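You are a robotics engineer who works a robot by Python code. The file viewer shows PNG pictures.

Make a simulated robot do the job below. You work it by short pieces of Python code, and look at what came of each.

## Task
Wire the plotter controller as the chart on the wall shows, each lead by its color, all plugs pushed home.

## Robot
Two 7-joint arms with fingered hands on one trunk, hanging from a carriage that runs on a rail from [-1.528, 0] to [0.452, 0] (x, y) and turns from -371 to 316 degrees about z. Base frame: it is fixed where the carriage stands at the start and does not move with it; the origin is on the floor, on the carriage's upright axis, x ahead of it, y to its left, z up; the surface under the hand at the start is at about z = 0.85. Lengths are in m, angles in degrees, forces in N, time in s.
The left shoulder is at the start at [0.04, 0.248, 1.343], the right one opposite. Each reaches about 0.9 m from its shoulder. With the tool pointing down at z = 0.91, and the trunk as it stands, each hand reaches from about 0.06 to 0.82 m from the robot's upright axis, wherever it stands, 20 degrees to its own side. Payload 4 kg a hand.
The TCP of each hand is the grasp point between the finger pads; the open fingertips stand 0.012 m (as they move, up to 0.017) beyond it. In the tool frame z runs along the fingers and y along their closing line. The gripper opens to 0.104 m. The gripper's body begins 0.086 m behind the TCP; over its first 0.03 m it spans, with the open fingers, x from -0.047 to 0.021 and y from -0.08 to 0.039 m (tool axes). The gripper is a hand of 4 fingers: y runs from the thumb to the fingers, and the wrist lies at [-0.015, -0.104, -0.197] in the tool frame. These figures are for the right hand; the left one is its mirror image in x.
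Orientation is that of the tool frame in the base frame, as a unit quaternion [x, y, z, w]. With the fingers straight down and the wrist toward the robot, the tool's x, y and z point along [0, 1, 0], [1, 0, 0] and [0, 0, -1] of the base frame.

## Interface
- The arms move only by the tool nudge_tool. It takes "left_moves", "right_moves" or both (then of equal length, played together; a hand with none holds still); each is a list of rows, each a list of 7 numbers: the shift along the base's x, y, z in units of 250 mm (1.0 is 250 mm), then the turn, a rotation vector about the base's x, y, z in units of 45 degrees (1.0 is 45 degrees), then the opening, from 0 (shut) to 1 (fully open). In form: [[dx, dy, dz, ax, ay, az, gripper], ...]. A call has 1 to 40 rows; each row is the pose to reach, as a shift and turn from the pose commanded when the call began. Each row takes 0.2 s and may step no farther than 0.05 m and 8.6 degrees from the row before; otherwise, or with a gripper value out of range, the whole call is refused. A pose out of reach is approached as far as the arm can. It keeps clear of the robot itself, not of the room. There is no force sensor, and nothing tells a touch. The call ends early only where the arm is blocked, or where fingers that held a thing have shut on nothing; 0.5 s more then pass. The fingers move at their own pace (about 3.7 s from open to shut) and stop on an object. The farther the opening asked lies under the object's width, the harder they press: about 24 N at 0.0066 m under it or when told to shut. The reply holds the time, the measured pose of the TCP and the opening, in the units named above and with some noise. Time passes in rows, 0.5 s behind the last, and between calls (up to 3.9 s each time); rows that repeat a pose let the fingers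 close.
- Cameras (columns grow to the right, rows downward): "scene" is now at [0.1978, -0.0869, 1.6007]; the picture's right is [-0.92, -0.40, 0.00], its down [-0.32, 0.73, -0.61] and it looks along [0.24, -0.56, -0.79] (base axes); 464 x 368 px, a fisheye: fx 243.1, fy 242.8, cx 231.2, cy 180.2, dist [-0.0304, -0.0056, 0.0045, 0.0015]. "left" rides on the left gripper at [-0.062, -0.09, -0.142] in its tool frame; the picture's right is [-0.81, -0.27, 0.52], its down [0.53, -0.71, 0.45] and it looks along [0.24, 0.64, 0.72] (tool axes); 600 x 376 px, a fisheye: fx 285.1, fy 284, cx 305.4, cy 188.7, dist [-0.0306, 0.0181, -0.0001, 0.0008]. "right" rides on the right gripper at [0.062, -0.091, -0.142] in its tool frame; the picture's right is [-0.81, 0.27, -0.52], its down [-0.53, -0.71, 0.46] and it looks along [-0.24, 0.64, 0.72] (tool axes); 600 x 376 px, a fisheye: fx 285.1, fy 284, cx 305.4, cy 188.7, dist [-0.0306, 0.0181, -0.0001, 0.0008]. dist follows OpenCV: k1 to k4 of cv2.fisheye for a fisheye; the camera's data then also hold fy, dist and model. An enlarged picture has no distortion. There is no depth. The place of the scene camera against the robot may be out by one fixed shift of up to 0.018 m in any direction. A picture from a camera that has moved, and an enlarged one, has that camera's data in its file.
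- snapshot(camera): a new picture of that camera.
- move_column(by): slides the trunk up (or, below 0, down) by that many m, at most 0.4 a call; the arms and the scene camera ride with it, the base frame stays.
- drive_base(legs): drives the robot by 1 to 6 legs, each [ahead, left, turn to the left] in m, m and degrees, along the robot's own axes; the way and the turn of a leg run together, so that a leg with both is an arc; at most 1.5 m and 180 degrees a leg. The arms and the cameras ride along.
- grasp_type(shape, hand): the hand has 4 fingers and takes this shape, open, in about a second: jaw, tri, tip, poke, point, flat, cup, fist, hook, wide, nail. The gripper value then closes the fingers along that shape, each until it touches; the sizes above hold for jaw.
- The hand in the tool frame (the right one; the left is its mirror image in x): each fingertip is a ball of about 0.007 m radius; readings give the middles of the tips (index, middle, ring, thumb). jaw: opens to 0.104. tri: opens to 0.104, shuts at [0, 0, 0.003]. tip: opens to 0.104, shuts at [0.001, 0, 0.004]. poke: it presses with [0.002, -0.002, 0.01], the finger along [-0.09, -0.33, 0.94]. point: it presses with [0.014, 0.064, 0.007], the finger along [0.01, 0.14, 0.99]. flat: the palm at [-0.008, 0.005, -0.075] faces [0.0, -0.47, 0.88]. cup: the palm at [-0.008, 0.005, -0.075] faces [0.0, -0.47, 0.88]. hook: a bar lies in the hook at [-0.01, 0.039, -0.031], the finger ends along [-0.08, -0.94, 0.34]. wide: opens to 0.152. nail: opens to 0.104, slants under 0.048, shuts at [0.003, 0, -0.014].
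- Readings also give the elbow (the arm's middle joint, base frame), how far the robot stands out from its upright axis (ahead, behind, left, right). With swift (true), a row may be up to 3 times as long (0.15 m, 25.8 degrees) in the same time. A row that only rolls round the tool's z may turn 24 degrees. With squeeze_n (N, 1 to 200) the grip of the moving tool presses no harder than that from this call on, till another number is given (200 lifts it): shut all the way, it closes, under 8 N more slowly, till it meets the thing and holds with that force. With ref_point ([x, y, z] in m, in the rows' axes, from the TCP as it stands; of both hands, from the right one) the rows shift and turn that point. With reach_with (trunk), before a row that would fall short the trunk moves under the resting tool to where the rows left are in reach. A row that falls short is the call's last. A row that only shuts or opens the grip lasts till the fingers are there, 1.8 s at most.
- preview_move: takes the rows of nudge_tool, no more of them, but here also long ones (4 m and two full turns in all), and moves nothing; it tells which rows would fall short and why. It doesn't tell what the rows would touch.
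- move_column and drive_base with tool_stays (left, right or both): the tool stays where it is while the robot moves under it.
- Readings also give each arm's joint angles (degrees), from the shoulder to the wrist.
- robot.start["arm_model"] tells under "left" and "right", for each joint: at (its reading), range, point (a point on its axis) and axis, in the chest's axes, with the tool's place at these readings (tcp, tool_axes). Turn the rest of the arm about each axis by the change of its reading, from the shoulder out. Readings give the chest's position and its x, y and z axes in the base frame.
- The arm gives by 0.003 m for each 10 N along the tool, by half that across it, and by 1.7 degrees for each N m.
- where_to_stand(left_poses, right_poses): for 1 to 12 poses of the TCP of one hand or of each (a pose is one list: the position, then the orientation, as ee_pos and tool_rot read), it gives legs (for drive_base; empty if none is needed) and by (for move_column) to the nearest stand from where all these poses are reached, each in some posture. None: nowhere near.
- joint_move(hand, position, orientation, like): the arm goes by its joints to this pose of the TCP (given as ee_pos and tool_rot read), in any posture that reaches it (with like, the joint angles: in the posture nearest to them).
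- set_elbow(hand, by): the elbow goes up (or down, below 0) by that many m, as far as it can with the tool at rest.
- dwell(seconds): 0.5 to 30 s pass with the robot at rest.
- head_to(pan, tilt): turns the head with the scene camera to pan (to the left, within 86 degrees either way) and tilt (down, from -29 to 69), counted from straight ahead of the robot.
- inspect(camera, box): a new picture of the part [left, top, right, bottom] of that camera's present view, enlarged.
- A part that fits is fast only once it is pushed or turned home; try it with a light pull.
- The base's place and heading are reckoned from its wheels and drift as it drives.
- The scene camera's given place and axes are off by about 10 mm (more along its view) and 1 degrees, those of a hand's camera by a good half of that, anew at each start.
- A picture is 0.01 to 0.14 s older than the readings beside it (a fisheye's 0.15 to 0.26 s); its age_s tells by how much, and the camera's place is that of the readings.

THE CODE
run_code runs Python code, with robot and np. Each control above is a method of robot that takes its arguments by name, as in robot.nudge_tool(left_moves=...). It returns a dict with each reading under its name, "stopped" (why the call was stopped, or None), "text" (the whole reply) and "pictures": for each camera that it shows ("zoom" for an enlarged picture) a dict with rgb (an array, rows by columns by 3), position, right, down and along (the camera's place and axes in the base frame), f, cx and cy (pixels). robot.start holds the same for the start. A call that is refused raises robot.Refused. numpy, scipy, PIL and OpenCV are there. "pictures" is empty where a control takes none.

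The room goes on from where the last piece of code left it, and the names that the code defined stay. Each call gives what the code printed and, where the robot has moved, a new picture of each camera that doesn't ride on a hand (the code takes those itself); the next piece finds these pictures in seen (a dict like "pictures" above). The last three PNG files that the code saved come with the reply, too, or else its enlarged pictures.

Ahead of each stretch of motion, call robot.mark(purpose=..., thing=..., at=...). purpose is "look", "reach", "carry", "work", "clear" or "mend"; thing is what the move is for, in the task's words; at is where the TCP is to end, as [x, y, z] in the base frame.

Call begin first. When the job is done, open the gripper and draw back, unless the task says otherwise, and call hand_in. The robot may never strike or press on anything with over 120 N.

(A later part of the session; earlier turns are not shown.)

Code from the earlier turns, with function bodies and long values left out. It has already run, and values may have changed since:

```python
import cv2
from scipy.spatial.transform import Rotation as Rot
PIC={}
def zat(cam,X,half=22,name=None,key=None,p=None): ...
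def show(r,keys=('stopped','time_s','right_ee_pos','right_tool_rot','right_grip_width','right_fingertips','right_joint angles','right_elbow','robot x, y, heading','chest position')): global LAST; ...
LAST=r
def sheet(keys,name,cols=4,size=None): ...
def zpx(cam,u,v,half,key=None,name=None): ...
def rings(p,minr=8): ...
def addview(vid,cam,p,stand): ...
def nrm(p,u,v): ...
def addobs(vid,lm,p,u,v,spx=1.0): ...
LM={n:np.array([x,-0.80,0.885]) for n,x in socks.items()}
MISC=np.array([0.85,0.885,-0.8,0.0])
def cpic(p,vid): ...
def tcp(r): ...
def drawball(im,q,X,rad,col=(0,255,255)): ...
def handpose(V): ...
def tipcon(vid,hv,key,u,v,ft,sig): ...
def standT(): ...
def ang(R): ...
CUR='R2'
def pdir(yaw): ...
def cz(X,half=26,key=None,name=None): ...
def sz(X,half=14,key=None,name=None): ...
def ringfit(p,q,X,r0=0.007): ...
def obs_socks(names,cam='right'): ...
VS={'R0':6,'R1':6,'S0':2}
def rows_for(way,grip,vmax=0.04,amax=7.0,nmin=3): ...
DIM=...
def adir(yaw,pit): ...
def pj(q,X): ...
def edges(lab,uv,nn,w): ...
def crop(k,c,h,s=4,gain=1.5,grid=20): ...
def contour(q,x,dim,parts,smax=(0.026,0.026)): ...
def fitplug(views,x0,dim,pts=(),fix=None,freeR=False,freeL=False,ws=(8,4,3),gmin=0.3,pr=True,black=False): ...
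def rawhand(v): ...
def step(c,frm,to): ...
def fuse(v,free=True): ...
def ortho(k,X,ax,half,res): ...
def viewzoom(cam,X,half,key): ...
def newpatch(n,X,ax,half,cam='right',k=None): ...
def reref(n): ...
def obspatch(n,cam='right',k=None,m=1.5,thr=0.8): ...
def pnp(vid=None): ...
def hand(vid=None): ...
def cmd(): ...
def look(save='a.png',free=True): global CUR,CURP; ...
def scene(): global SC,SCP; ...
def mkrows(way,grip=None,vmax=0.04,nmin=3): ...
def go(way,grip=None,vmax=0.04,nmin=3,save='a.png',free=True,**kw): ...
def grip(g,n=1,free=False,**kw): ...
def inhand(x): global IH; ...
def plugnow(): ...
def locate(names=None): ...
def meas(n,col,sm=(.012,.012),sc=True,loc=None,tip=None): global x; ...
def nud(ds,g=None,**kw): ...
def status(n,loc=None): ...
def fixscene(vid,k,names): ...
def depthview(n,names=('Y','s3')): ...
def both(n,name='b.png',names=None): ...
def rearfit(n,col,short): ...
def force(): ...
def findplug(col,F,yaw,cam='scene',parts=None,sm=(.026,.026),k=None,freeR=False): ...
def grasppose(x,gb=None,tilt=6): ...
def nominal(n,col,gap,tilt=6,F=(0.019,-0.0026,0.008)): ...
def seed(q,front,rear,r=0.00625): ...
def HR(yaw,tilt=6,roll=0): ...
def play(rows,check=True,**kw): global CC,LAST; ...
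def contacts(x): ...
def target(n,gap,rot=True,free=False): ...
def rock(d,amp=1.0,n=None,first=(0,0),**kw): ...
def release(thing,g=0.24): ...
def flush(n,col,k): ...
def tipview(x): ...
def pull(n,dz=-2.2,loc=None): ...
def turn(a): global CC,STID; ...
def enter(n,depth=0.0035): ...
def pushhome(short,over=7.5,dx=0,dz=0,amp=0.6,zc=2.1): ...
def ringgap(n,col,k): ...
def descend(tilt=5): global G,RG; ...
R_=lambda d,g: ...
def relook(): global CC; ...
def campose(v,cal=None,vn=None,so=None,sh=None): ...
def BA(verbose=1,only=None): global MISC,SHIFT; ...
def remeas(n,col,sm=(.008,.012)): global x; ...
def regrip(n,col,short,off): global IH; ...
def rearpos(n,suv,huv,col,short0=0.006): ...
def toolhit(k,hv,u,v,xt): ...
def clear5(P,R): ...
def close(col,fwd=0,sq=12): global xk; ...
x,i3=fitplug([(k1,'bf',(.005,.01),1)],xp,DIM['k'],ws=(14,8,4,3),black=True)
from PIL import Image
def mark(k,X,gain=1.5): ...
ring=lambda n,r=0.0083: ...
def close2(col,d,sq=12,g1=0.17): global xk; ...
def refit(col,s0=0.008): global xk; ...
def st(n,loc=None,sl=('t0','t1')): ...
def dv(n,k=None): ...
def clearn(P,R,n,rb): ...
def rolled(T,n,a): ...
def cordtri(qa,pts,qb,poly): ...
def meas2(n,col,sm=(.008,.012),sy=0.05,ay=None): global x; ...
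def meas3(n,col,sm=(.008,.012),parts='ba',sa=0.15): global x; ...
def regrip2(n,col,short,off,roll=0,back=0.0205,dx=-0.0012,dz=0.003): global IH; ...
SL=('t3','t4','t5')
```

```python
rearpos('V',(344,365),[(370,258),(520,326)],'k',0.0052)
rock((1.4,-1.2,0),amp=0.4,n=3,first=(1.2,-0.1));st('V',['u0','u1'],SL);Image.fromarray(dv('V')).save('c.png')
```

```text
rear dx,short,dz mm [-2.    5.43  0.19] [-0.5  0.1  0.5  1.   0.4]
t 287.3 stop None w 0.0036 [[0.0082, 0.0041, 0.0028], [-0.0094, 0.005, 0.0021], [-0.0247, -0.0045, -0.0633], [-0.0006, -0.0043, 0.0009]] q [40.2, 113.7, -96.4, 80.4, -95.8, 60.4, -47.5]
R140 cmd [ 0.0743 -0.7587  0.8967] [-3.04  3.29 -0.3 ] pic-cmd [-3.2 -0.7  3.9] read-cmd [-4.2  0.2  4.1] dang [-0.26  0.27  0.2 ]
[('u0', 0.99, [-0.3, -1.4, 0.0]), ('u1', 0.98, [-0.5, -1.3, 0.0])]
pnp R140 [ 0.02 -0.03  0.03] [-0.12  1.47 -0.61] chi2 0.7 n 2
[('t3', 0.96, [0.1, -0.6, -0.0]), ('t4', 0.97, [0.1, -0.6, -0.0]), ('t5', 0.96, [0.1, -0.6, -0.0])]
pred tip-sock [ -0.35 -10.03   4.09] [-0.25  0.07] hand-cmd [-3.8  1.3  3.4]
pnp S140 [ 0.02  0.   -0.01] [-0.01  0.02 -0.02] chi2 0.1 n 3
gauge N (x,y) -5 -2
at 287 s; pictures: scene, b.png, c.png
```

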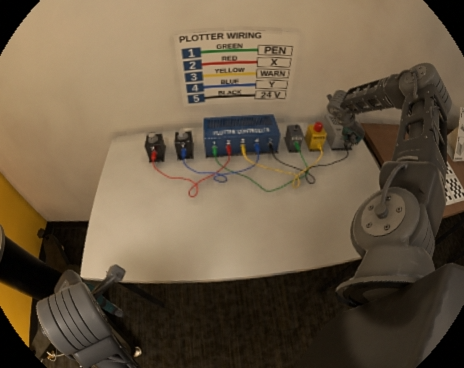

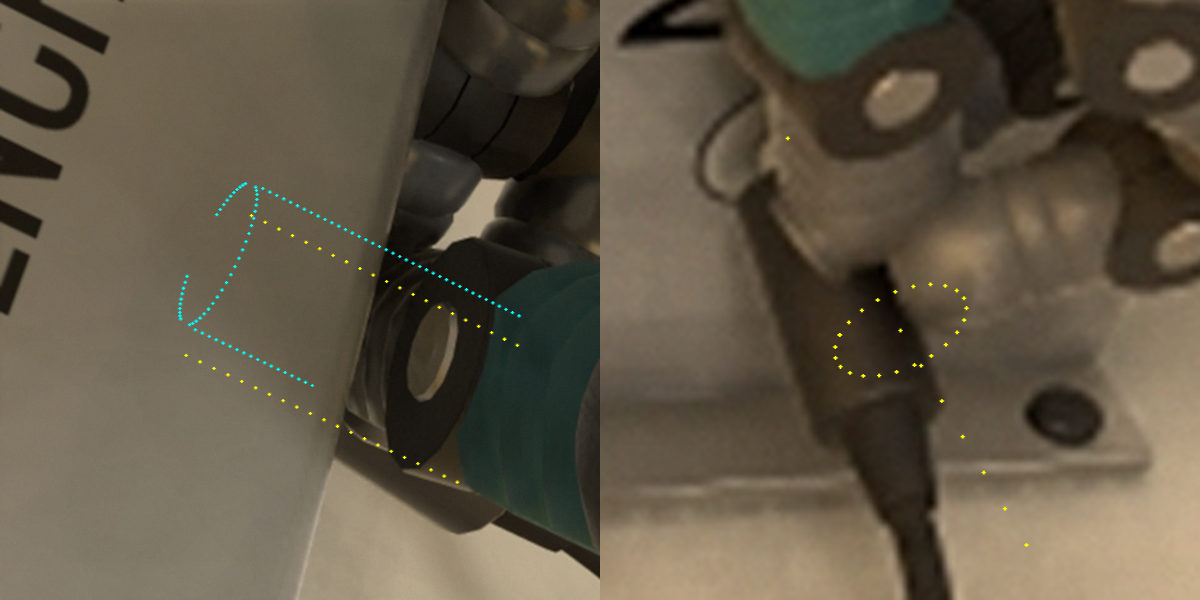

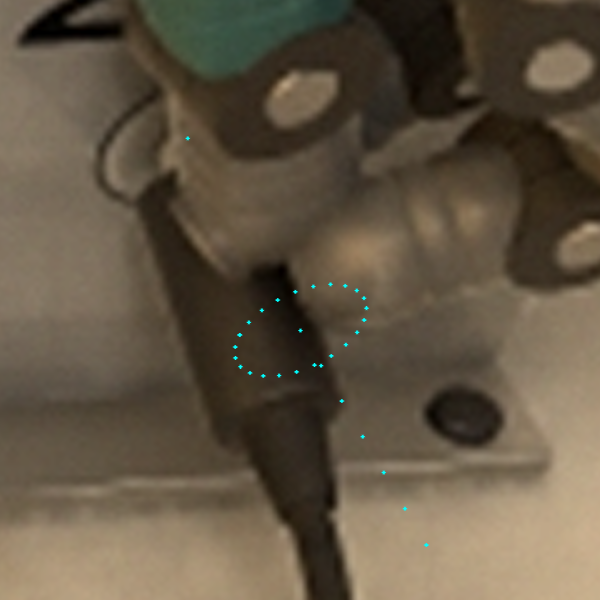

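```python
ks_=sz(LM['V']+[0,0.025,-0.004],12,'z2');kh=cz(LM['V']+[0,0.03,-0.006],45,'z2')
sheet([crop(ks_,(232,232),60,5,1.9),np.clip(PIC[kh]['rgb']*2.0,0,255).astype(np.uint8)],'b.png',2);print(LAST['text'])
```

```text
time_s: 287.3
left_ee_pos: [0.8404, -0.2349, 1.0508]
left_tool_rot: [0.86, 0.51, 0.001, 0.0]
left_grip_width: 0.1034
left_shape: jaw
left_fingertips: [[-0.0065, 0.0579, 0.003], [0.0115, 0.0585, 0.0041], [0.0284, 0.0604, 0.0006], [-0.0002, -0.0584, 0.0018]]
left_joint angles: [26.2, -9.9, -38.2, 118.0, -15.9, -114.7, 30.2]
left_elbow: [0.707, 0.0552, 0.9812]
right_ee_pos: [0.071, -0.759, 0.9008]
right_tool_rot: [-0.686, 0.727, -0.022, -0.022]
right_grip_width: 0.0036
right_shape: tri
right_fingertips: [[0.0082, 0.0041, 0.0028], [-0.0094, 0.005, 0.0021], [-0.0247, -0.0045, -0.0633], [-0.0006, -0.0043, 0.0009]]
right_joint angles: [40.2, 113.7, -96.4, 80.4, -95.8, 60.4, -47.5]
right_elbow: [0.1527, -0.4732, 1.3317]
right joints allow a turn about the tool's z of: [70.0, -170.0]
trunk travel left (down, up): [-0.376, 0.387]
robot x, y, heading: [0.4435, -0.0012, -28.9]
stands out: [0.535, 0.106, 0.313, 0.878]
chest position: [0.4451, -0.0001, 1.2544]
chest axes: [[0.8768, -0.4808, -0.0002], [0.4808, 0.8768, -0.0002], [0.0003, 0.0001, 1.0]]
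head pan, tilt: [-66.5, 52.5]
at 287 s; pictures: b.png
```

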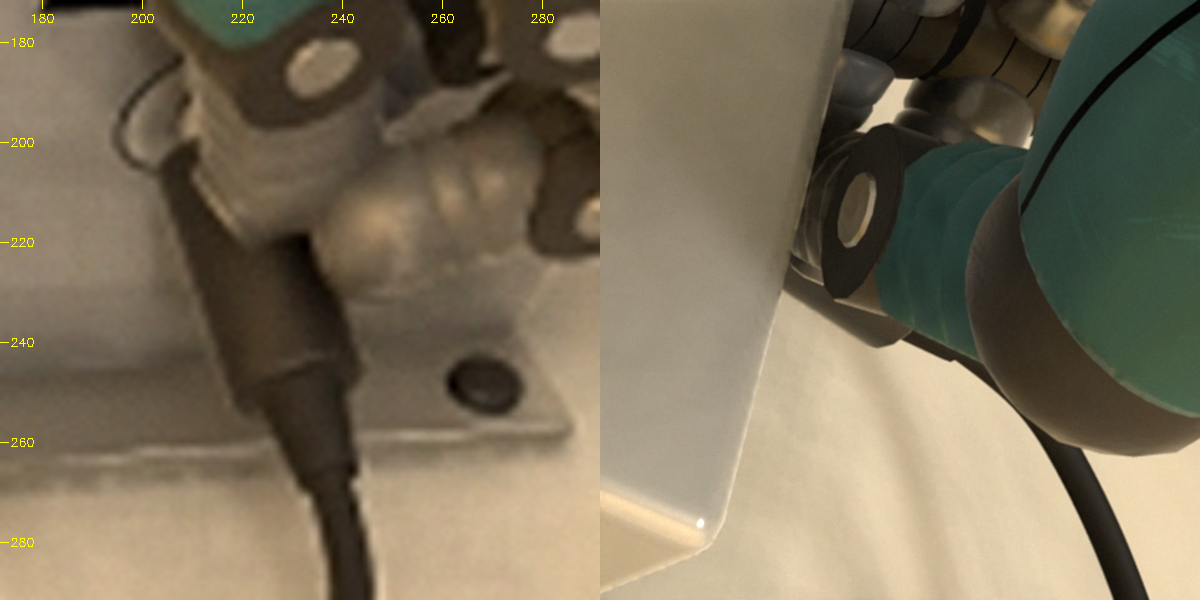

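```python
x0=np.r_[LM['V']+[0.0004,0.006,-0.0012],-3.5,9.5]
def fxp(x):
    a=adir(x[3],x[4]);p=x[:3]+a*(LM['V'][1]-0.001-x[1])/a[1];return [(p[0]-LM['V'][0])/5e-4,(p[2]-LM['V'][2])/7e-4]
xw,i3=fitplug([(ks_,'bre',(.026,.026),2)],x0,DIM['k'],black=True,fix=fxp)
q=cpic(PIC[kh],CUR);im=np.clip(q['rgb']*2.0,0,255).astype(np.uint8)
for t in pj(q,contour(q,xw,DIM['k'],'bre',(.028,.028))[0]): cv2.circle(im,tuple(np.round(t*8).astype(int)),8,(0,255,255),-1,cv2.LINE_AA,3)
print('F-sock',((xw[:3]-LM['V'])*1000).round(2));contacts(xw);sheet([i3[0],im],'b.png',2)
```

```text
F [ 0.0715 -0.7697  0.8889] yaw,pitch [ 0.48 16.64] R,L [6.243 8.907] tip [ 0.0715 -0.7782  0.8914] sd [0.41 1.07 0.43] [2.8  3.91] cost 26.7
F-sock [-0.36  4.3  -1.32]
index s,lat,up [-1.5 -5.5  9.7] | middle s,lat,up [-18.5  -5.2  14.4] | thumb s,lat,up [-9.1  3.5 13.4] |
at 287 s; pictures: b.png
```

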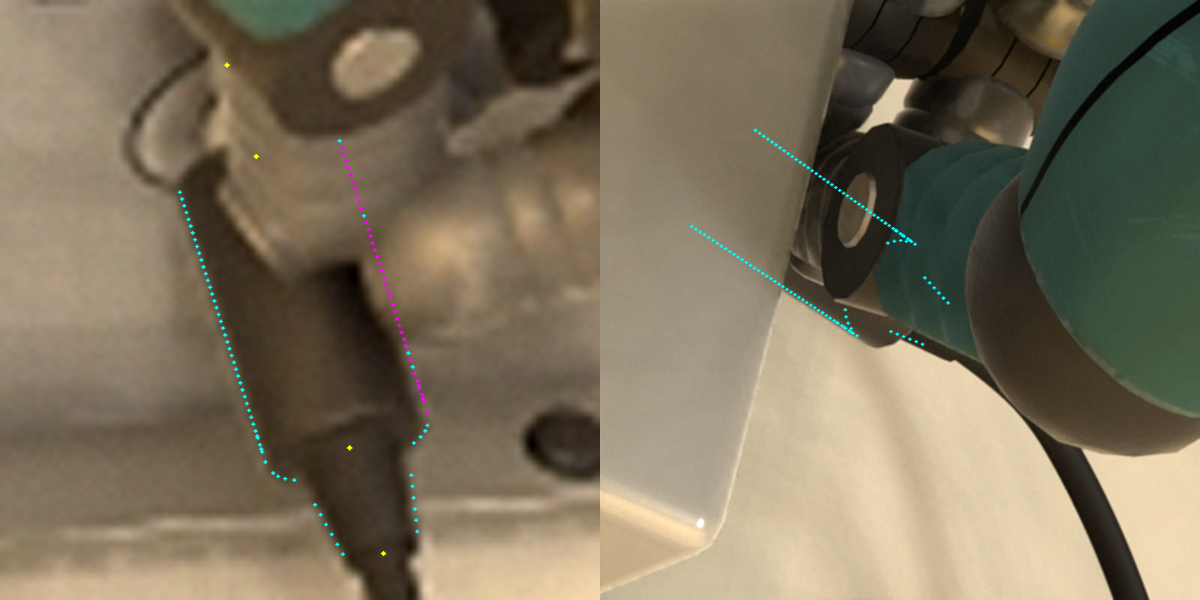

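```python
locate(['u0','u1']);q=cpic(PIC[kh],CUR)
def fx2(x):
    L=pj(q,contour(q,x,DIM['k'],'b',(.028,.028))[0]);return fxp(x)+list((L[-1]-[278,347])/4)+list((pj(q,contour(q,x,DIM['k'],'r')[0])[-1]-[345,358])/5)
xw,i3=fitplug([(ks_,'bre',(.002,.026),2)],x0,DIM['k'],black=True,fix=fx2)
im=np.clip(q['rgb']*2.0,0,255).astype(np.uint8)
for t in pj(q,contour(q,xw,DIM['k'],'bre',(.028,.028))[0]): cv2.circle(im,tuple(np.round(t*8).astype(int)),8,(0,255,255),-1,cv2.LINE_AA,3)
print('F-sock',((xw[:3]-LM['V'])*1000).round(2));contacts(xw);sheet([i3[0],im],'b.png',2);print(hand(),cmd()[0])
```

```text
[('u0', 0.99, [0.0, 0.1, 0.0]), ('u1', 0.99, [0.0, 0.0, 0.0])]
pnp R140 [ 0.02 -0.02 -0.02] [-0.16  1.38 -0.65] chi2 0.6 n 2
F [ 0.0718 -0.7685  0.8891] yaw,pitch [-2.1  12.58] R,L [6.244 8.907] tip [ 0.0715 -0.7771  0.891 ] sd [0.27 0.23 0.39] [0.68 0.98] cost 12.6
F-sock [ 0.02  5.49 -1.12]
index s,lat,up [-0.8 -6.   9.1] | middle s,lat,up [-18.   -6.5  12.5] | thumb s,lat,up [-9.   2.6 12.3] | 
(array([ 0.0705, -0.7574,  0.9   ]), array([[-0.0578, -0.9983, -0.0016],
       [-0.9964,  0.0578, -0.0617],
       [ 0.0617, -0.0019, -0.9981]])) [ 0.0743 -0.7587  0.8967]
at 287 s; pictures: b.png
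```

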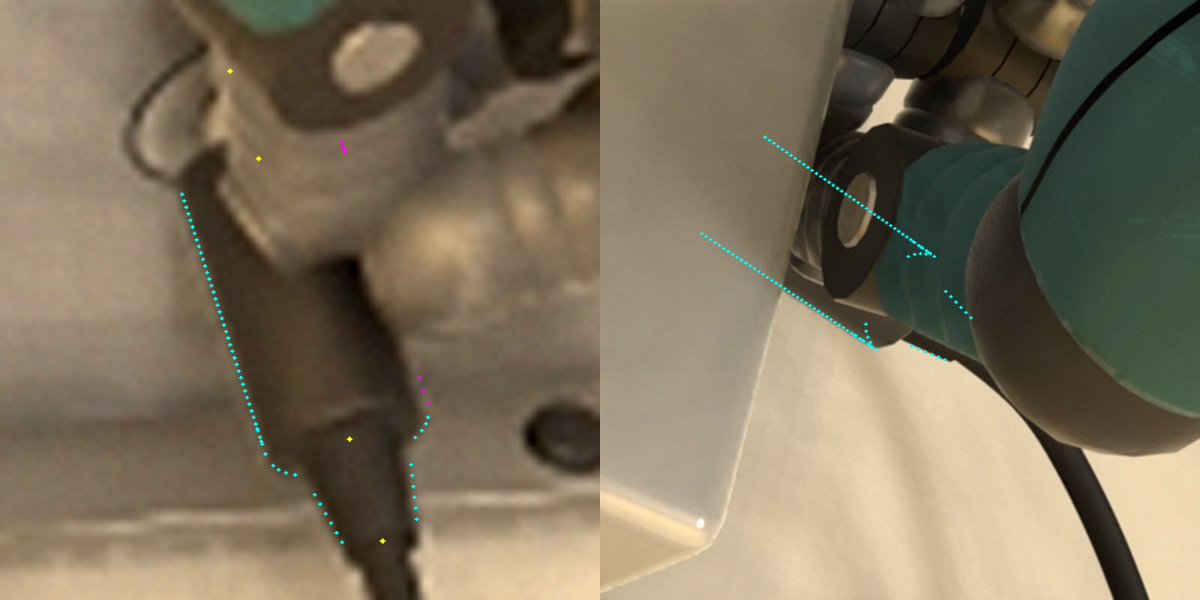

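```python
Q,_=standT();c=cmd();robot.mark(purpose='mend',thing='black plug slipped in the fingers: grip it at its axis',at=(c[0]+[-0.0017,0.0082,-0.0091]).tolist())
ax=c[1][:,1]
def RR(d,a,g): return list(map(float,np.r_[np.array(d)@Q/250,(ax*a)@Q/45,g]))
print(ang(Rot.from_rotvec(np.radians(ax*12.7)).as_matrix()@c[1]))
assert ang(Rot.from_rotvec(np.radians(ax*12.7)).as_matrix()@c[1])[1]>15
g=0.12
play([RR((-1.5,0.8,-0.7),1,g),RR((-1.8,1.6,-3.0),3.5,g),RR((-1.9,4.5,-6.5),8,g),RR((-1.9,7.7,-8.7),12,g),RR((-1.9,8.2,-9.1),12.7,g)],False,squeeze_n=10);look(None,False)
ks_=sz(LM['V']+[0,0.025,-0.008],14,'z2');kh=cz(LM['V']+[0,0.025,-0.006],45,'z2')
sheet([crop(ks_,(232,232),75,4,1.9),np.clip(PIC[kh]['rgb']*2.0,0,255).astype(np.uint8)],'b.png',2);force()
```

```text
[-3.11 15.99 -0.31]
t 288.9 stop None w 0.0112 [[0.0088, 0.0128, 0.0049], [-0.0081, 0.0122, 0.0045], [-0.0248, -0.0068, -0.0561], [-0.0004, -0.0144, 0.0035]] q [37.8, 116.8, -99.9, 90.9, -110.5, 50.3, -24.0]
R141 cmd [ 0.0724 -0.7505  0.8876] [-3.11 15.99 -0.31] pic-cmd [ 0.3 -1.9 -0.4] read-cmd [-1.  -0.9  0.2] dang [-0.1   0.37  0.07]
gauge N (x,y) 2 2
at 289 s; pictures: scene, b.png
```

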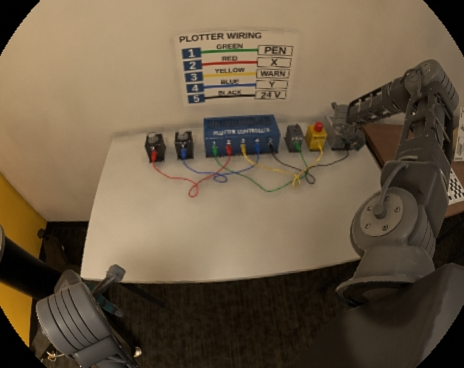

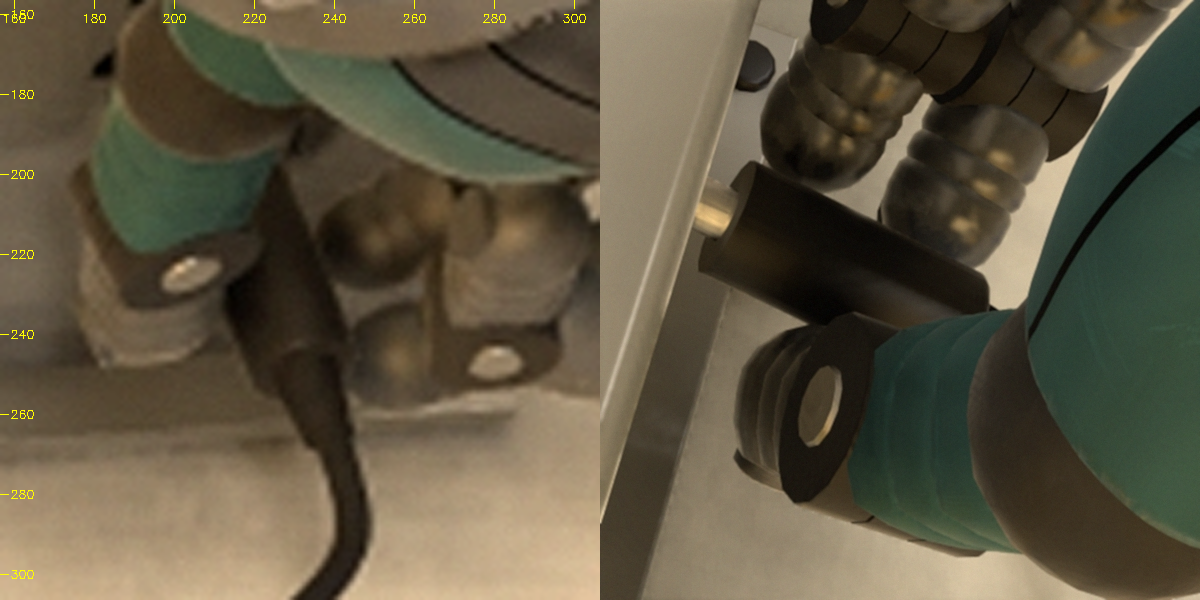

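```python
VS[CUR]=np.array([1.5,1.5,1.5,4,4,4]);locate(['u0','u1']);print([obspatch(m,'scene') for m in SL]);VS[SC]=1;pnp(SC)
kh=cz(LM['V']+[0,0.016,-0.003],32,'z3');ks_=sz(LM['V']+[0,0.025,-0.005],12,'z3')
xw2,i3=fitplug([(kh,'bf',(.008,.010),1),(ks_,'re',None,2)],xw[:5],DIM['k'],black=True,ws=(14,8,4,3))
print('F-sock',((xw2[:3]-LM['V'])*1000).round(2),'hand-cmd',((hand()[0]-cmd()[0])*1000).round(1));contacts(xw2);sheet(i3,'b.png',2)
```

```text
[('u0', 0.98, [1.3, -0.5, -0.0]), ('u1', 0.98, [1.3, -0.6, -0.0])]
pnp R141 [ 0.01 -0.   -0.06] [-1.37  0.41 -0.13] chi2 0.7 n 2
[('t3', 0.96, [0.3, 0.5, 0.0]), ('t4', 0.97, [0.4, 0.5, 0.0]), ('t5', 0.97, [0.4, 0.5, 0.0])]
pnp S141 [-0.02  0.01 -0.01] [-0.02 -0.01  0.02] chi2 0.1 n 3
F [ 0.0726 -0.768   0.8897] yaw,pitch [-2.54  8.81] R,L [6.231 8.907] tip [ 0.0722 -0.7768  0.891 ] sd [0.13 0.03 0.23] [0.16 0.17] cost 15.9
F-sock [ 0.74  5.96 -0.49] hand-cmd [-1.7 -0.8 -0.2]
index s,lat,up [ -7.5 -15.5  -3.4] | middle s,lat,up [-24.3 -14.7  -5.3] | thumb s,lat,up [-16.5  11.8  -3.2] |
at 289 s; pictures: b.png
```

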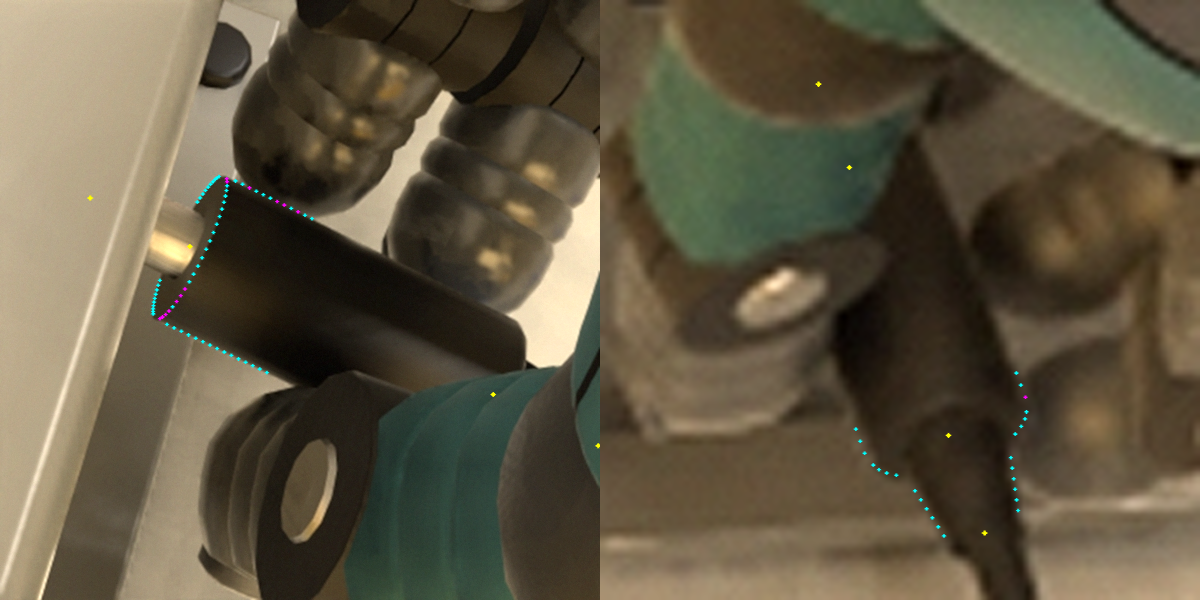

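```python
def aboutthumb(d,dt,dr,g,n=2):
    c=cmd();th=np.array([0,-0.0144,0.003]);a=ang(c[1]);R=HR(a[0],a[1]+dt,a[2]+dr);P=c[0]+c[1]@th+np.array(d)/1000-R@th
    return mkrows([(P,R)],g,nmin=n)
play(aboutthumb((0.4,3.5,1.9),-5,5,0.12),False);look(None,False)
def fitV(x0,sm=(.008,.010)):
    VS[CUR]=np.array([1.5,1.5,1.5,4,4,4]);locate(['u0','u1']);[obspatch(m,'scene') for m in SL];VS[SC]=1;pnp(SC)
    kh=cz(LM['V']+[0,0.016,-0.003],32,'z3');ks_=sz(LM['V']+[0,0.025,-0.005],12,'z3')
    xw2,i3=fitplug([(kh,'bf',sm,1),(ks_,'re',None,2)],x0[:5],DIM['k'],black=True,ws=(14,8,4,3))
    print('F-sock',((xw2[:3]-LM['V'])*1000).round(2),'hand-cmd',((hand()[0]-cmd()[0])*1000).round(1));contacts(xw2);sheet(i3,'b.png',2);force();return xw2
xw3=fitV(xw2)
```

```text
t 289.9 stop None w 0.0123 [[0.0088, 0.0128, 0.0049], [-0.0081, 0.0122, 0.0045], [-0.0248, -0.0068, -0.0561], [-0.0003, -0.0151, 0.0029]] q [36.3, 114.5, -96.6, 88.5, -107.2, 58.3, -29.2]
R142 cmd [ 0.0731 -0.747   0.8908] [-3.11 10.99  4.69] pic-cmd [ 0.5 -1.5  0.4] read-cmd [-1.3 -0.8 -0.1] dang [-0.26  0.3  -0.17]
[('u0', 0.98, [1.1, -1.3, -0.0]), ('u1', 0.98, [1.0, -1.2, -0.0])]
pnp R142 [0.02 0.   0.02] [-1.32  1.22 -0.24] chi2 0.9 n 2
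pnp S142 [-0.  0. -0.] [-0. -0.  0.] chi2 0.0 n 3
F [ 0.0721 -0.768   0.8902] yaw,pitch [-1.13 10.15] R,L [6.231 8.907] tip [ 0.0719 -0.7768  0.8918] sd [0.14 0.05 0.21] [0.22 0.22] cost 20.0
F-sock [0.26 5.91 0.03] hand-cmd [-1.7  0.1 -0.1]
index s,lat,up [-12.3 -14.6   0.6] | middle s,lat,up [-29.2 -13.3   0.6] | thumb s,lat,up [-20.4  13.7   0. ] | 
gauge N (x,y) 2 -2
at 290 s; pictures: scene, b.png
```

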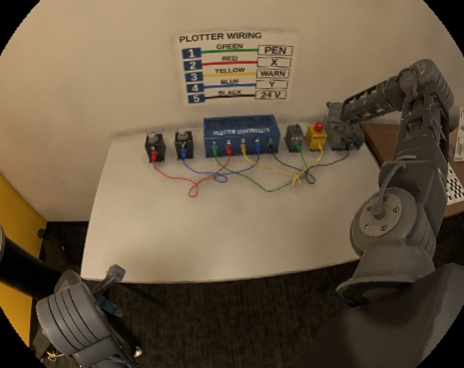

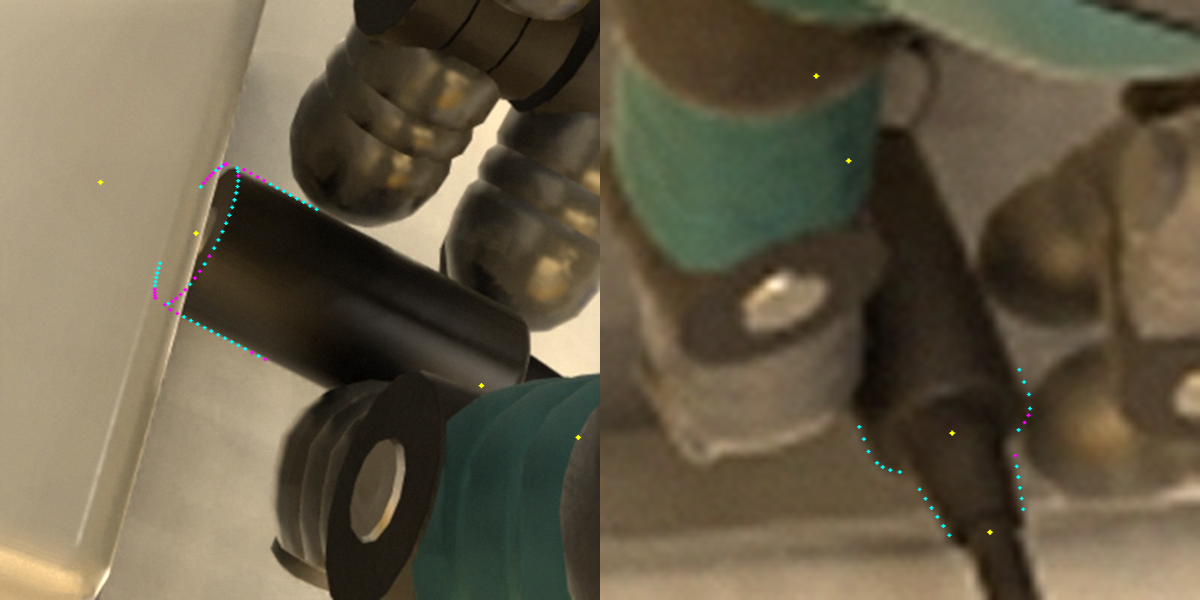

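```python
rows=aboutthumb((0.2,-0.3,-0.5),2.0,0,0.12,1)[-1:];rows.append(rows[-1][:6]+[0.0]);play(rows,False,squeeze_n=200);look(None,False)
xw4=fitV(xw3,(.010,.012))
```

```text
t 291.2 stop None w 0.0051 [[0.0096, 0.0089, 0.0041], [-0.0049, 0.0093, 0.004], [-0.025, -0.0072, -0.0605], [0.0013, -0.013, 0.0021]] q [35.9, 115.0, -96.9, 89.9, -109.4, 57.3, -25.8]
R143 cmd [ 0.0733 -0.7471  0.8902] [-3.11 12.99  4.69] pic-cmd [-1.4  0.5  0.6] read-cmd [-3.3  0.1 -0. ] dang [-0.14  0.2  -0.08]
[('u0', 0.97, [-0.4, -0.1, 0.0]), ('u1', 0.99, [-0.3, -0.2, 0.0])]
pnp R143 [ 0.    0.   -0.05] [0.63 0.12 0.25] chi2 0.2 n 2
pnp S143 [-0.02 -0.01  0.02] [ 0.02 -0.02  0.01] chi2 0.1 n 3
F [ 0.0716 -0.7675  0.8885] yaw,pitch [-5.52  1.46] R,L [6.246 8.907] tip [ 0.0707 -0.7764  0.8888] sd [0.15 0.04 0.22] [0.21 0.25] cost 19.4
F-sock [-0.26  6.45 -1.63] hand-cmd [-1.7  0.5  0.5]
index s,lat,up [-10.3 -10.8   1.4] | middle s,lat,up [-24.5 -11.7  -1.4] | thumb s,lat,up [-19.3  10.9  -0.1] | 
gauge N (x,y) -3 7
at 291 s; pictures: scene, b.png
```

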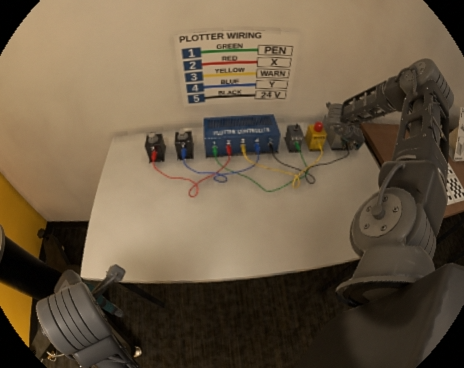

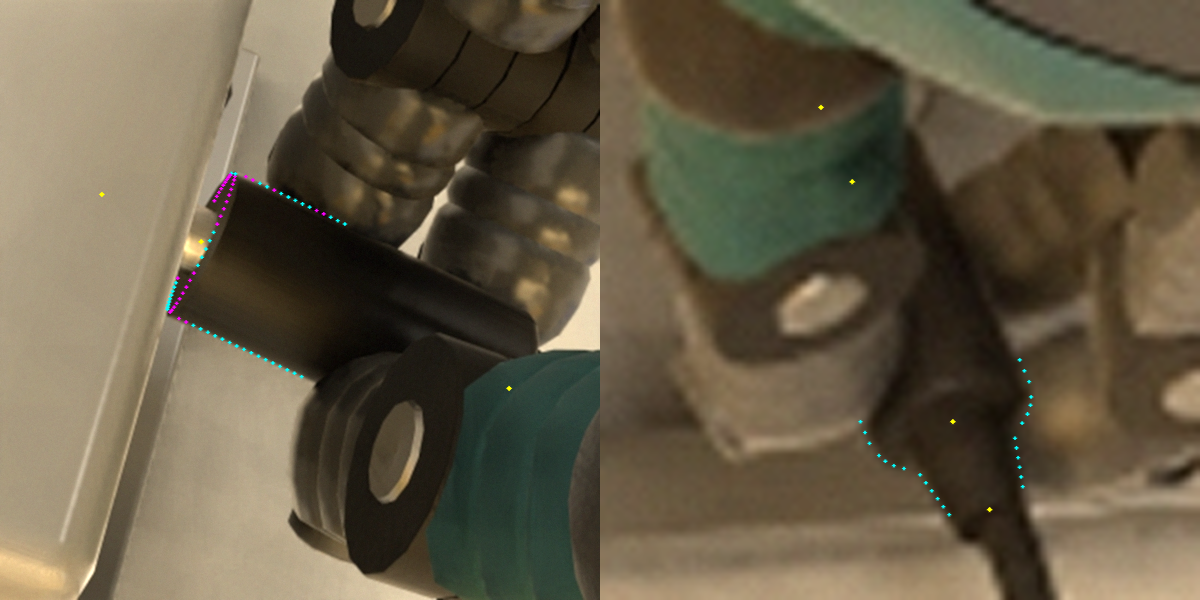

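```python
def fxp(x):
    a=adir(x[3],x[4]);p=x[:3]+a*(LM['V'][1]-0.001-x[1])/a[1];return [(p[0]-LM['V'][0])/2e-4,(p[2]-LM['V'][2]-0.0003)/2e-4]
kh='R143_z3';ks_='S143_z3'
xw4,i3=fitplug([(kh,'ba',(.026,.012),1),(ks_,'r',None,2)],np.r_[LM['V']+[0,0.006,-0.0008],1,10],DIM['k'],black=True,ws=(10,6,4,3),fix=fxp)
print('F-sock',((xw4[:3]-LM['V'])*1000).round(2));contacts(xw4);sheet(i3+[dv('V')],'b.png',3)
```

```text
F [ 0.0722 -0.7677  0.8896] yaw,pitch [-1.97  6.81] R,L [6.244 8.907] tip [ 0.0719 -0.7765  0.8906] sd [0.11 0.07 0.16] [0.49 0.68] cost 18.5
F-sock [ 0.39  6.27 -0.61]
index s,lat,up [-11.  -10.8   1.4] | middle s,lat,up [-25.4 -10.8  -0.1] | thumb s,lat,up [-18.8  11.4   0.7] |
at 291 s; pictures: b.png
```

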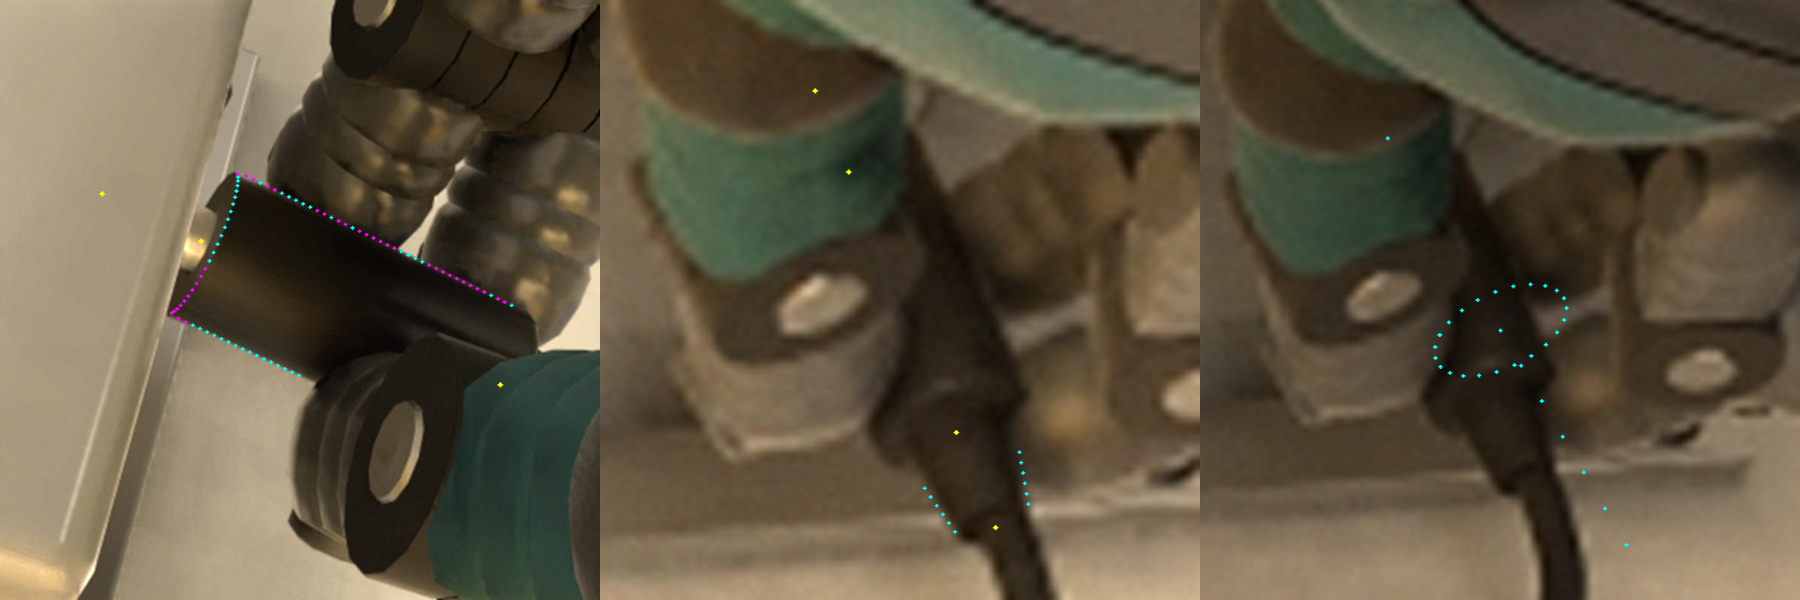

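```python
c=cmd();Ph,Rh=hand();a=adir(-2.6,6.2);b=np.array([MISC[3],-1,0]);w=np.cross(a,b);w=w/np.linalg.norm(w)*np.arccos(a@b/np.linalg.norm(b));piv=LM['V']+[0,-0.001,0.0002]
xw4[3:5]=-2.6,6.2;inhand(xw4)
D=(Rot.from_rotvec(w).as_matrix()@(Ph-piv)+piv-Ph)*1000;print(D);Q,_=standT();wd=np.degrees(w)
robot.mark(purpose='work',thing='push black plug home in 24 V socket',at=(c[0]+D/1000+[0,-0.007,0]).tolist())
def RW(d,w_): return list(map(float,np.r_[np.array(d)@Q/250,np.array(w_)@Q/45,0]))
play([RW(D*0.55,wd*0.55),RW(D+[0.1,-0.4,0],wd),RW(D+[0.8,-2.4,0.3],wd+[0.3,0,0]),RW(D+[1.6,-4.5,0.6],wd)],False);look(None,False)
st('V',['u0','u1'],SL);Image.fromarray(dv('V')).save('c.png')
```

```text
in hand F [ 0.0201 -0.0023  0.0058] axis [ 0.9925 -0.0218  0.1202]
[-1.1981 -0.2417  3.0531]
t 292.6 stop None w 0.0051 [[0.0096, 0.0089, 0.0041], [-0.0064, 0.0089, 0.0037], [-0.0249, -0.0051, -0.0665], [0.0003, -0.0115, 0.0013]] q [35.8, 113.9, -95.3, 86.1, -104.1, 59.6, -37.0]
R144 cmd [ 0.0737 -0.7519  0.8939] [-0.64  6.79  4.88] pic-cmd [-2.7  2.5  0.6] read-cmd [-3.2  3.1  0.7] dang [-0.41 -0.02  0.11]
[('u0', 0.98, [-0.6, -1.0, 0.0]), ('u1', 0.98, [-1.1, -1.1, 0.0])]
pnp R144 [ 0.01 -0.03 -0.03] [-0.45  1.   -1.24] chi2 0.8 n 2
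[('t3', 0.96, [-0.0, -0.1, 0.0]), ('t4', 0.97, [-0.1, -0.1, 0.0]), ('t5', 0.97, [-0.1, -0.1, 0.0])]
pred tip-sock [-0.08 -3.67 -0.52] [-0.44 -0.23] hand-cmd [-3.3  3.9 -0.7]
pnp S144 [ 0. -0.  0.] [ 0.  0. -0.] chi2 0.0 n 3
gauge N (x,y) -5 15
at 293 s; pictures: scene, b.png, c.png
```

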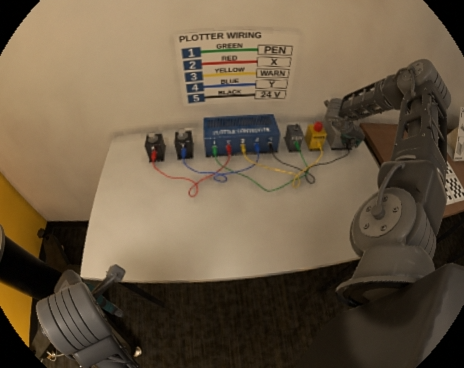

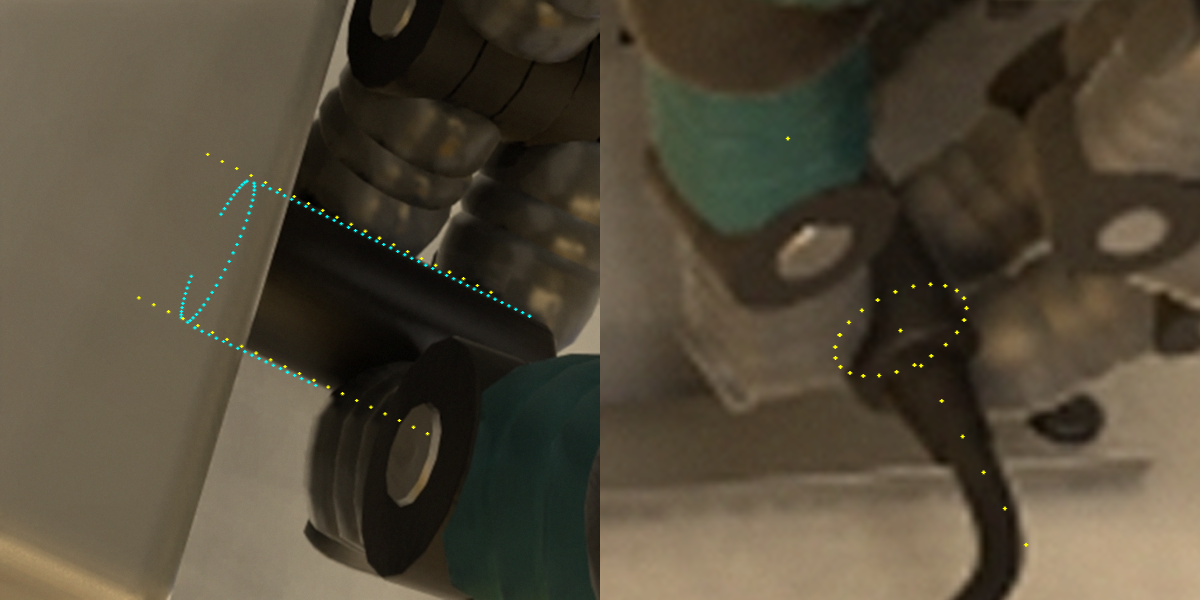

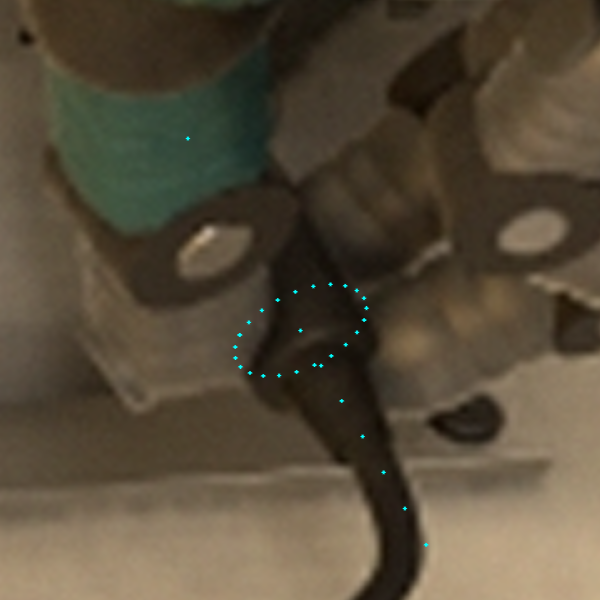

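```python
rock((1.4,-5.5,0.6),amp=0.5,n=4,first=(0,0));st('V',['u0','u1'],SL);Image.fromarray(dv('V')).save('c.png')
```

```text
t 293.8 stop None w 0.0051 [[0.0081, 0.0092, 0.0038], [-0.006, 0.0082, 0.0044], [-0.0255, -0.0037, -0.0655], [0.0004, -0.0134, 0.0034]] q [35.7, 113.3, -94.8, 85.1, -103.8, 60.1, -37.8]
R145 cmd [ 0.0751 -0.7574  0.8945] [-0.64  6.79  4.88] pic-cmd [-3.   5.2 -0.2] read-cmd [-3.8  6.3 -0.5] dang [-0.31 -0.25  0.33]
[('u0', 0.98, [-0.8, -0.8, 0.0]), ('u1', 0.99, [-1.1, -0.8, 0.0])]
pnp R145 [ 0.01 -0.02 -0.09] [ 0.04  0.67 -0.86] chi2 0.6 n 2
[('t3', 0.96, [0.1, 0.3, 0.0]), ('t4', 0.97, [0.1, 0.3, 0.0]), ('t5', 0.97, [0.1, 0.4, 0.0])]
pred tip-sock [ 1.37 -6.42 -0.6 ] [-0.41 -0.46] hand-cmd [-3.2  6.6 -1.2]
pnp S145 [-0.01  0.    0.  ] [-0.   -0.01  0.01] chi2 0.0 n 3
gauge N (x,y) -3 27
at 294 s; pictures: scene, b.png, c.png
```

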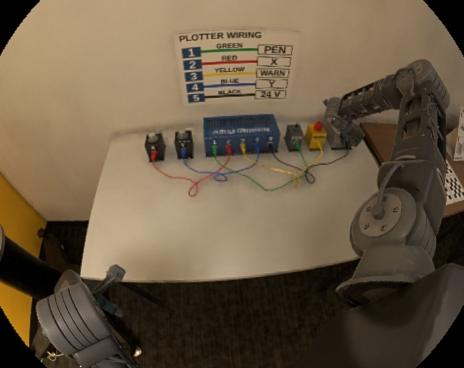

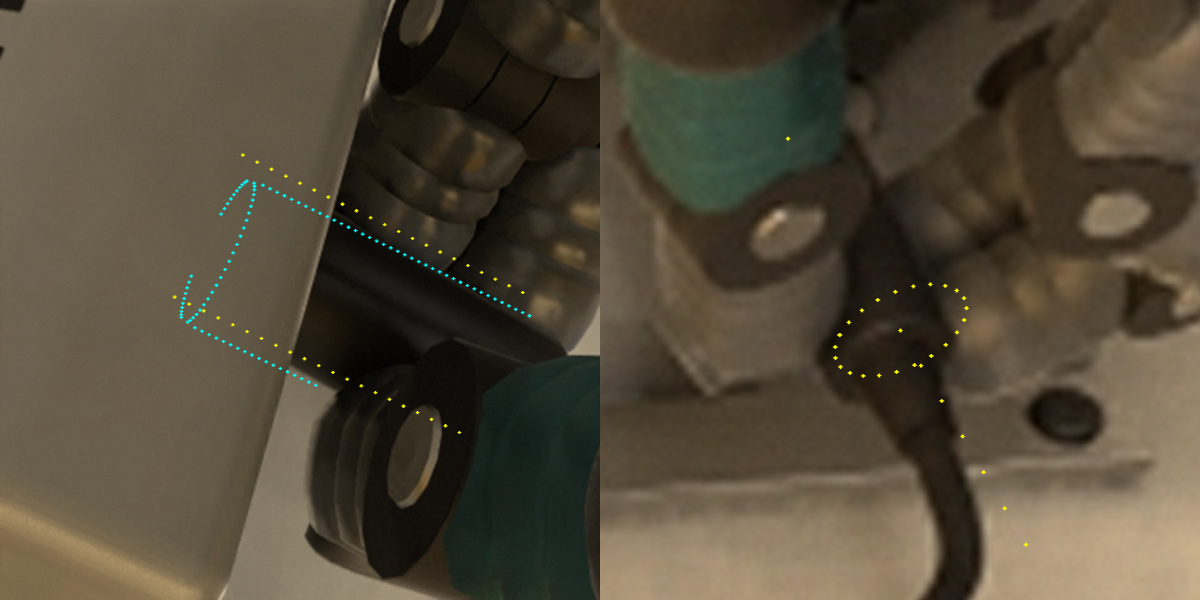

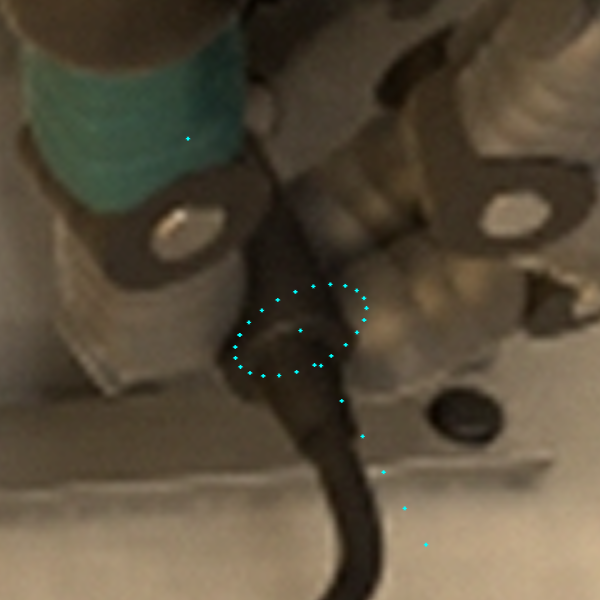

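```python
rearpos('V',(286,358),[(440,276),(550,337)],'k',0.0033)
rock((-0.9,-2.8,0.3),amp=0.5,n=4,first=(-1.2,0.3));st('V',['u0','u1'],SL);Image.fromarray(dv('V')).save('c.png')
```

```text
rear dx,short,dz mm [ 2.67  3.29 -0.44] [-0.1  0.   0.4 -0.  -0. ]
t 295.1 stop None w 0.0059 [[0.0068, 0.0086, 0.0042], [-0.0095, 0.0085, 0.0036], [-0.0255, -0.0037, -0.0655], [-0.0006, -0.0115, 0.0022]] q [35.6, 113.0, -94.7, 84.2, -103.6, 59.9, -38.6]
R146 cmd [ 0.073  -0.7602  0.8951] [-0.64  6.79  4.88] pic-cmd [-0.7  3.1 -0. ] read-cmd [-1.6  3.4 -0.4] dang [ 0.01 -0.1   0.32]
[('u0', 0.96, [-0.1, -0.2, 0.0]), ('u1', 0.97, [-0.4, -0.2, 0.0])]
pnp R146 [ 0.   -0.02  0.  ] [-0.37  0.22 -0.6 ] chi2 0.2 n 2
[('t3', 0.96, [-0.1, 0.5, 0.0]), ('t4', 0.97, [-0.1, 0.6, 0.0]), ('t5', 0.97, [-0.1, 0.6, 0.0])]
pred tip-sock [  1.25 -12.34   0.45] [-0.01 -0.3 ] hand-cmd [-1.5  3.5 -0.9]
pnp S146 [-0.02 -0.    0.01] [ 0.01 -0.02  0.01] chi2 0.1 n 3
gauge N (x,y) 0 19
at 295 s; pictures: scene, b.png, c.png
```

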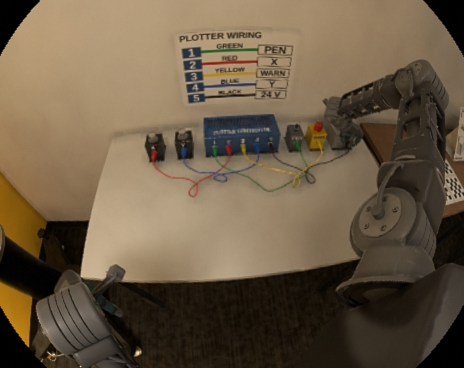

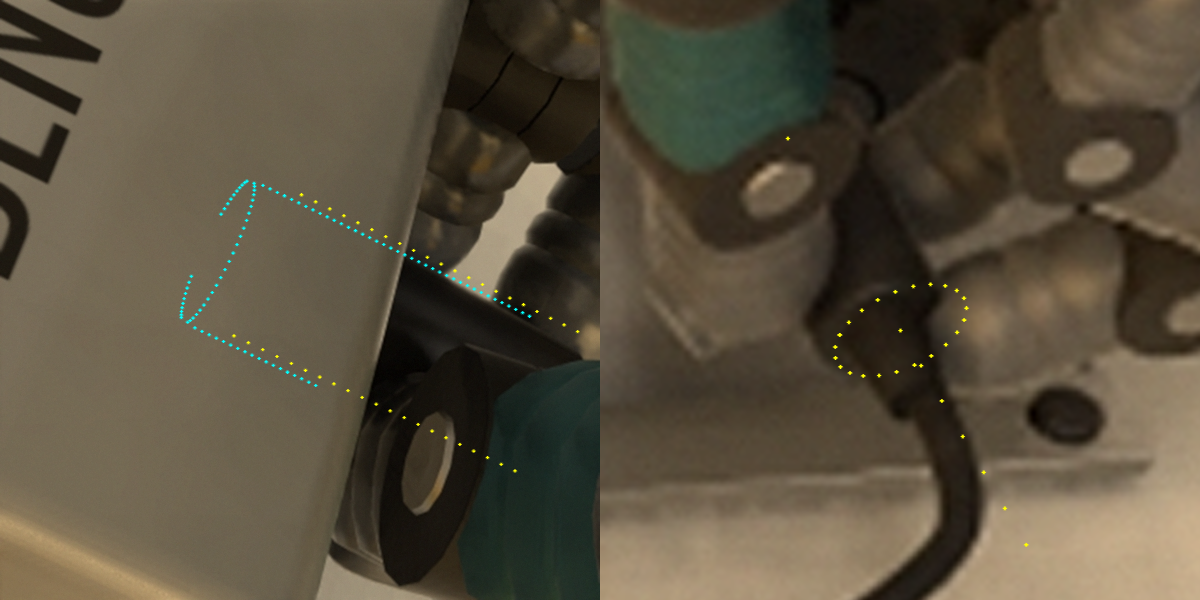

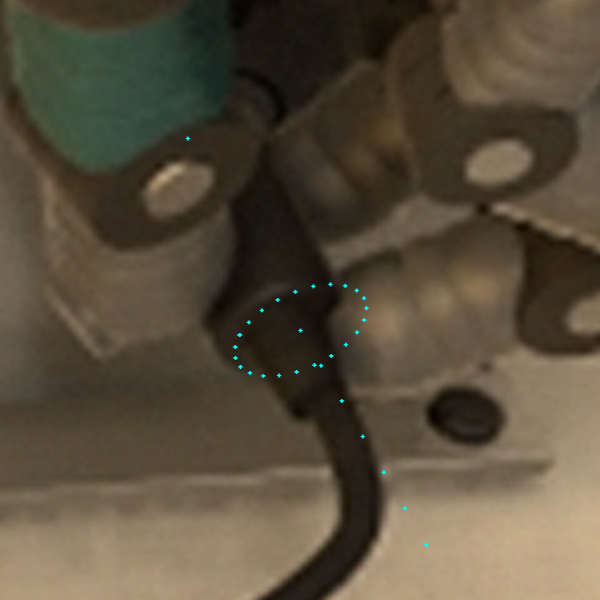

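```python
imA=dv('V');rock((-0.7,-2.0,0),amp=0.4,n=3,first=(-1.1,-0.2));st('V',['u0','u1'],SL);sheet([imA,dv('V')],'c.png',2)
```

```text
t 296.4 stop None w 0.0049 [[0.0093, 0.0076, 0.0039], [-0.0091, 0.0087, 0.0028], [-0.0255, -0.0037, -0.0655], [-0.0021, -0.012, 0.0021]] q [35.6, 112.9, -94.7, 83.7, -103.3, 59.7, -38.9]
R147 cmd [ 0.0712 -0.7622  0.8949] [-0.64  6.79  4.88] pic-cmd [ 0.3  5.1 -0.5] read-cmd [-1.   4.4 -0.5] dang [-0.07 -0.15  0.29]
[('u0', 0.99, [0.5, -0.2, -0.0]), ('u1', 0.99, [0.3, -0.2, -0.0])]
pnp R147 [ 0.   -0.01 -0.03] [-0.99  0.21 -0.54] chi2 0.4 n 2
[('t3', 0.96, [0.1, 0.4, 0.0]), ('t4', 0.97, [0.1, 0.4, 0.0]), ('t5', 0.97, [0.1, 0.5, 0.0])]
pred tip-sock [ -0.42 -12.8    0.03] [-0.11 -0.35] hand-cmd [-1.3  5.  -1. ]
pnp S147 [-0.02  0.    0.  ] [-0.   -0.02  0.01] chi2 0.0 n 3
gauge N (x,y) 2 22
at 296 s; pictures: scene, b.png, c.png
```

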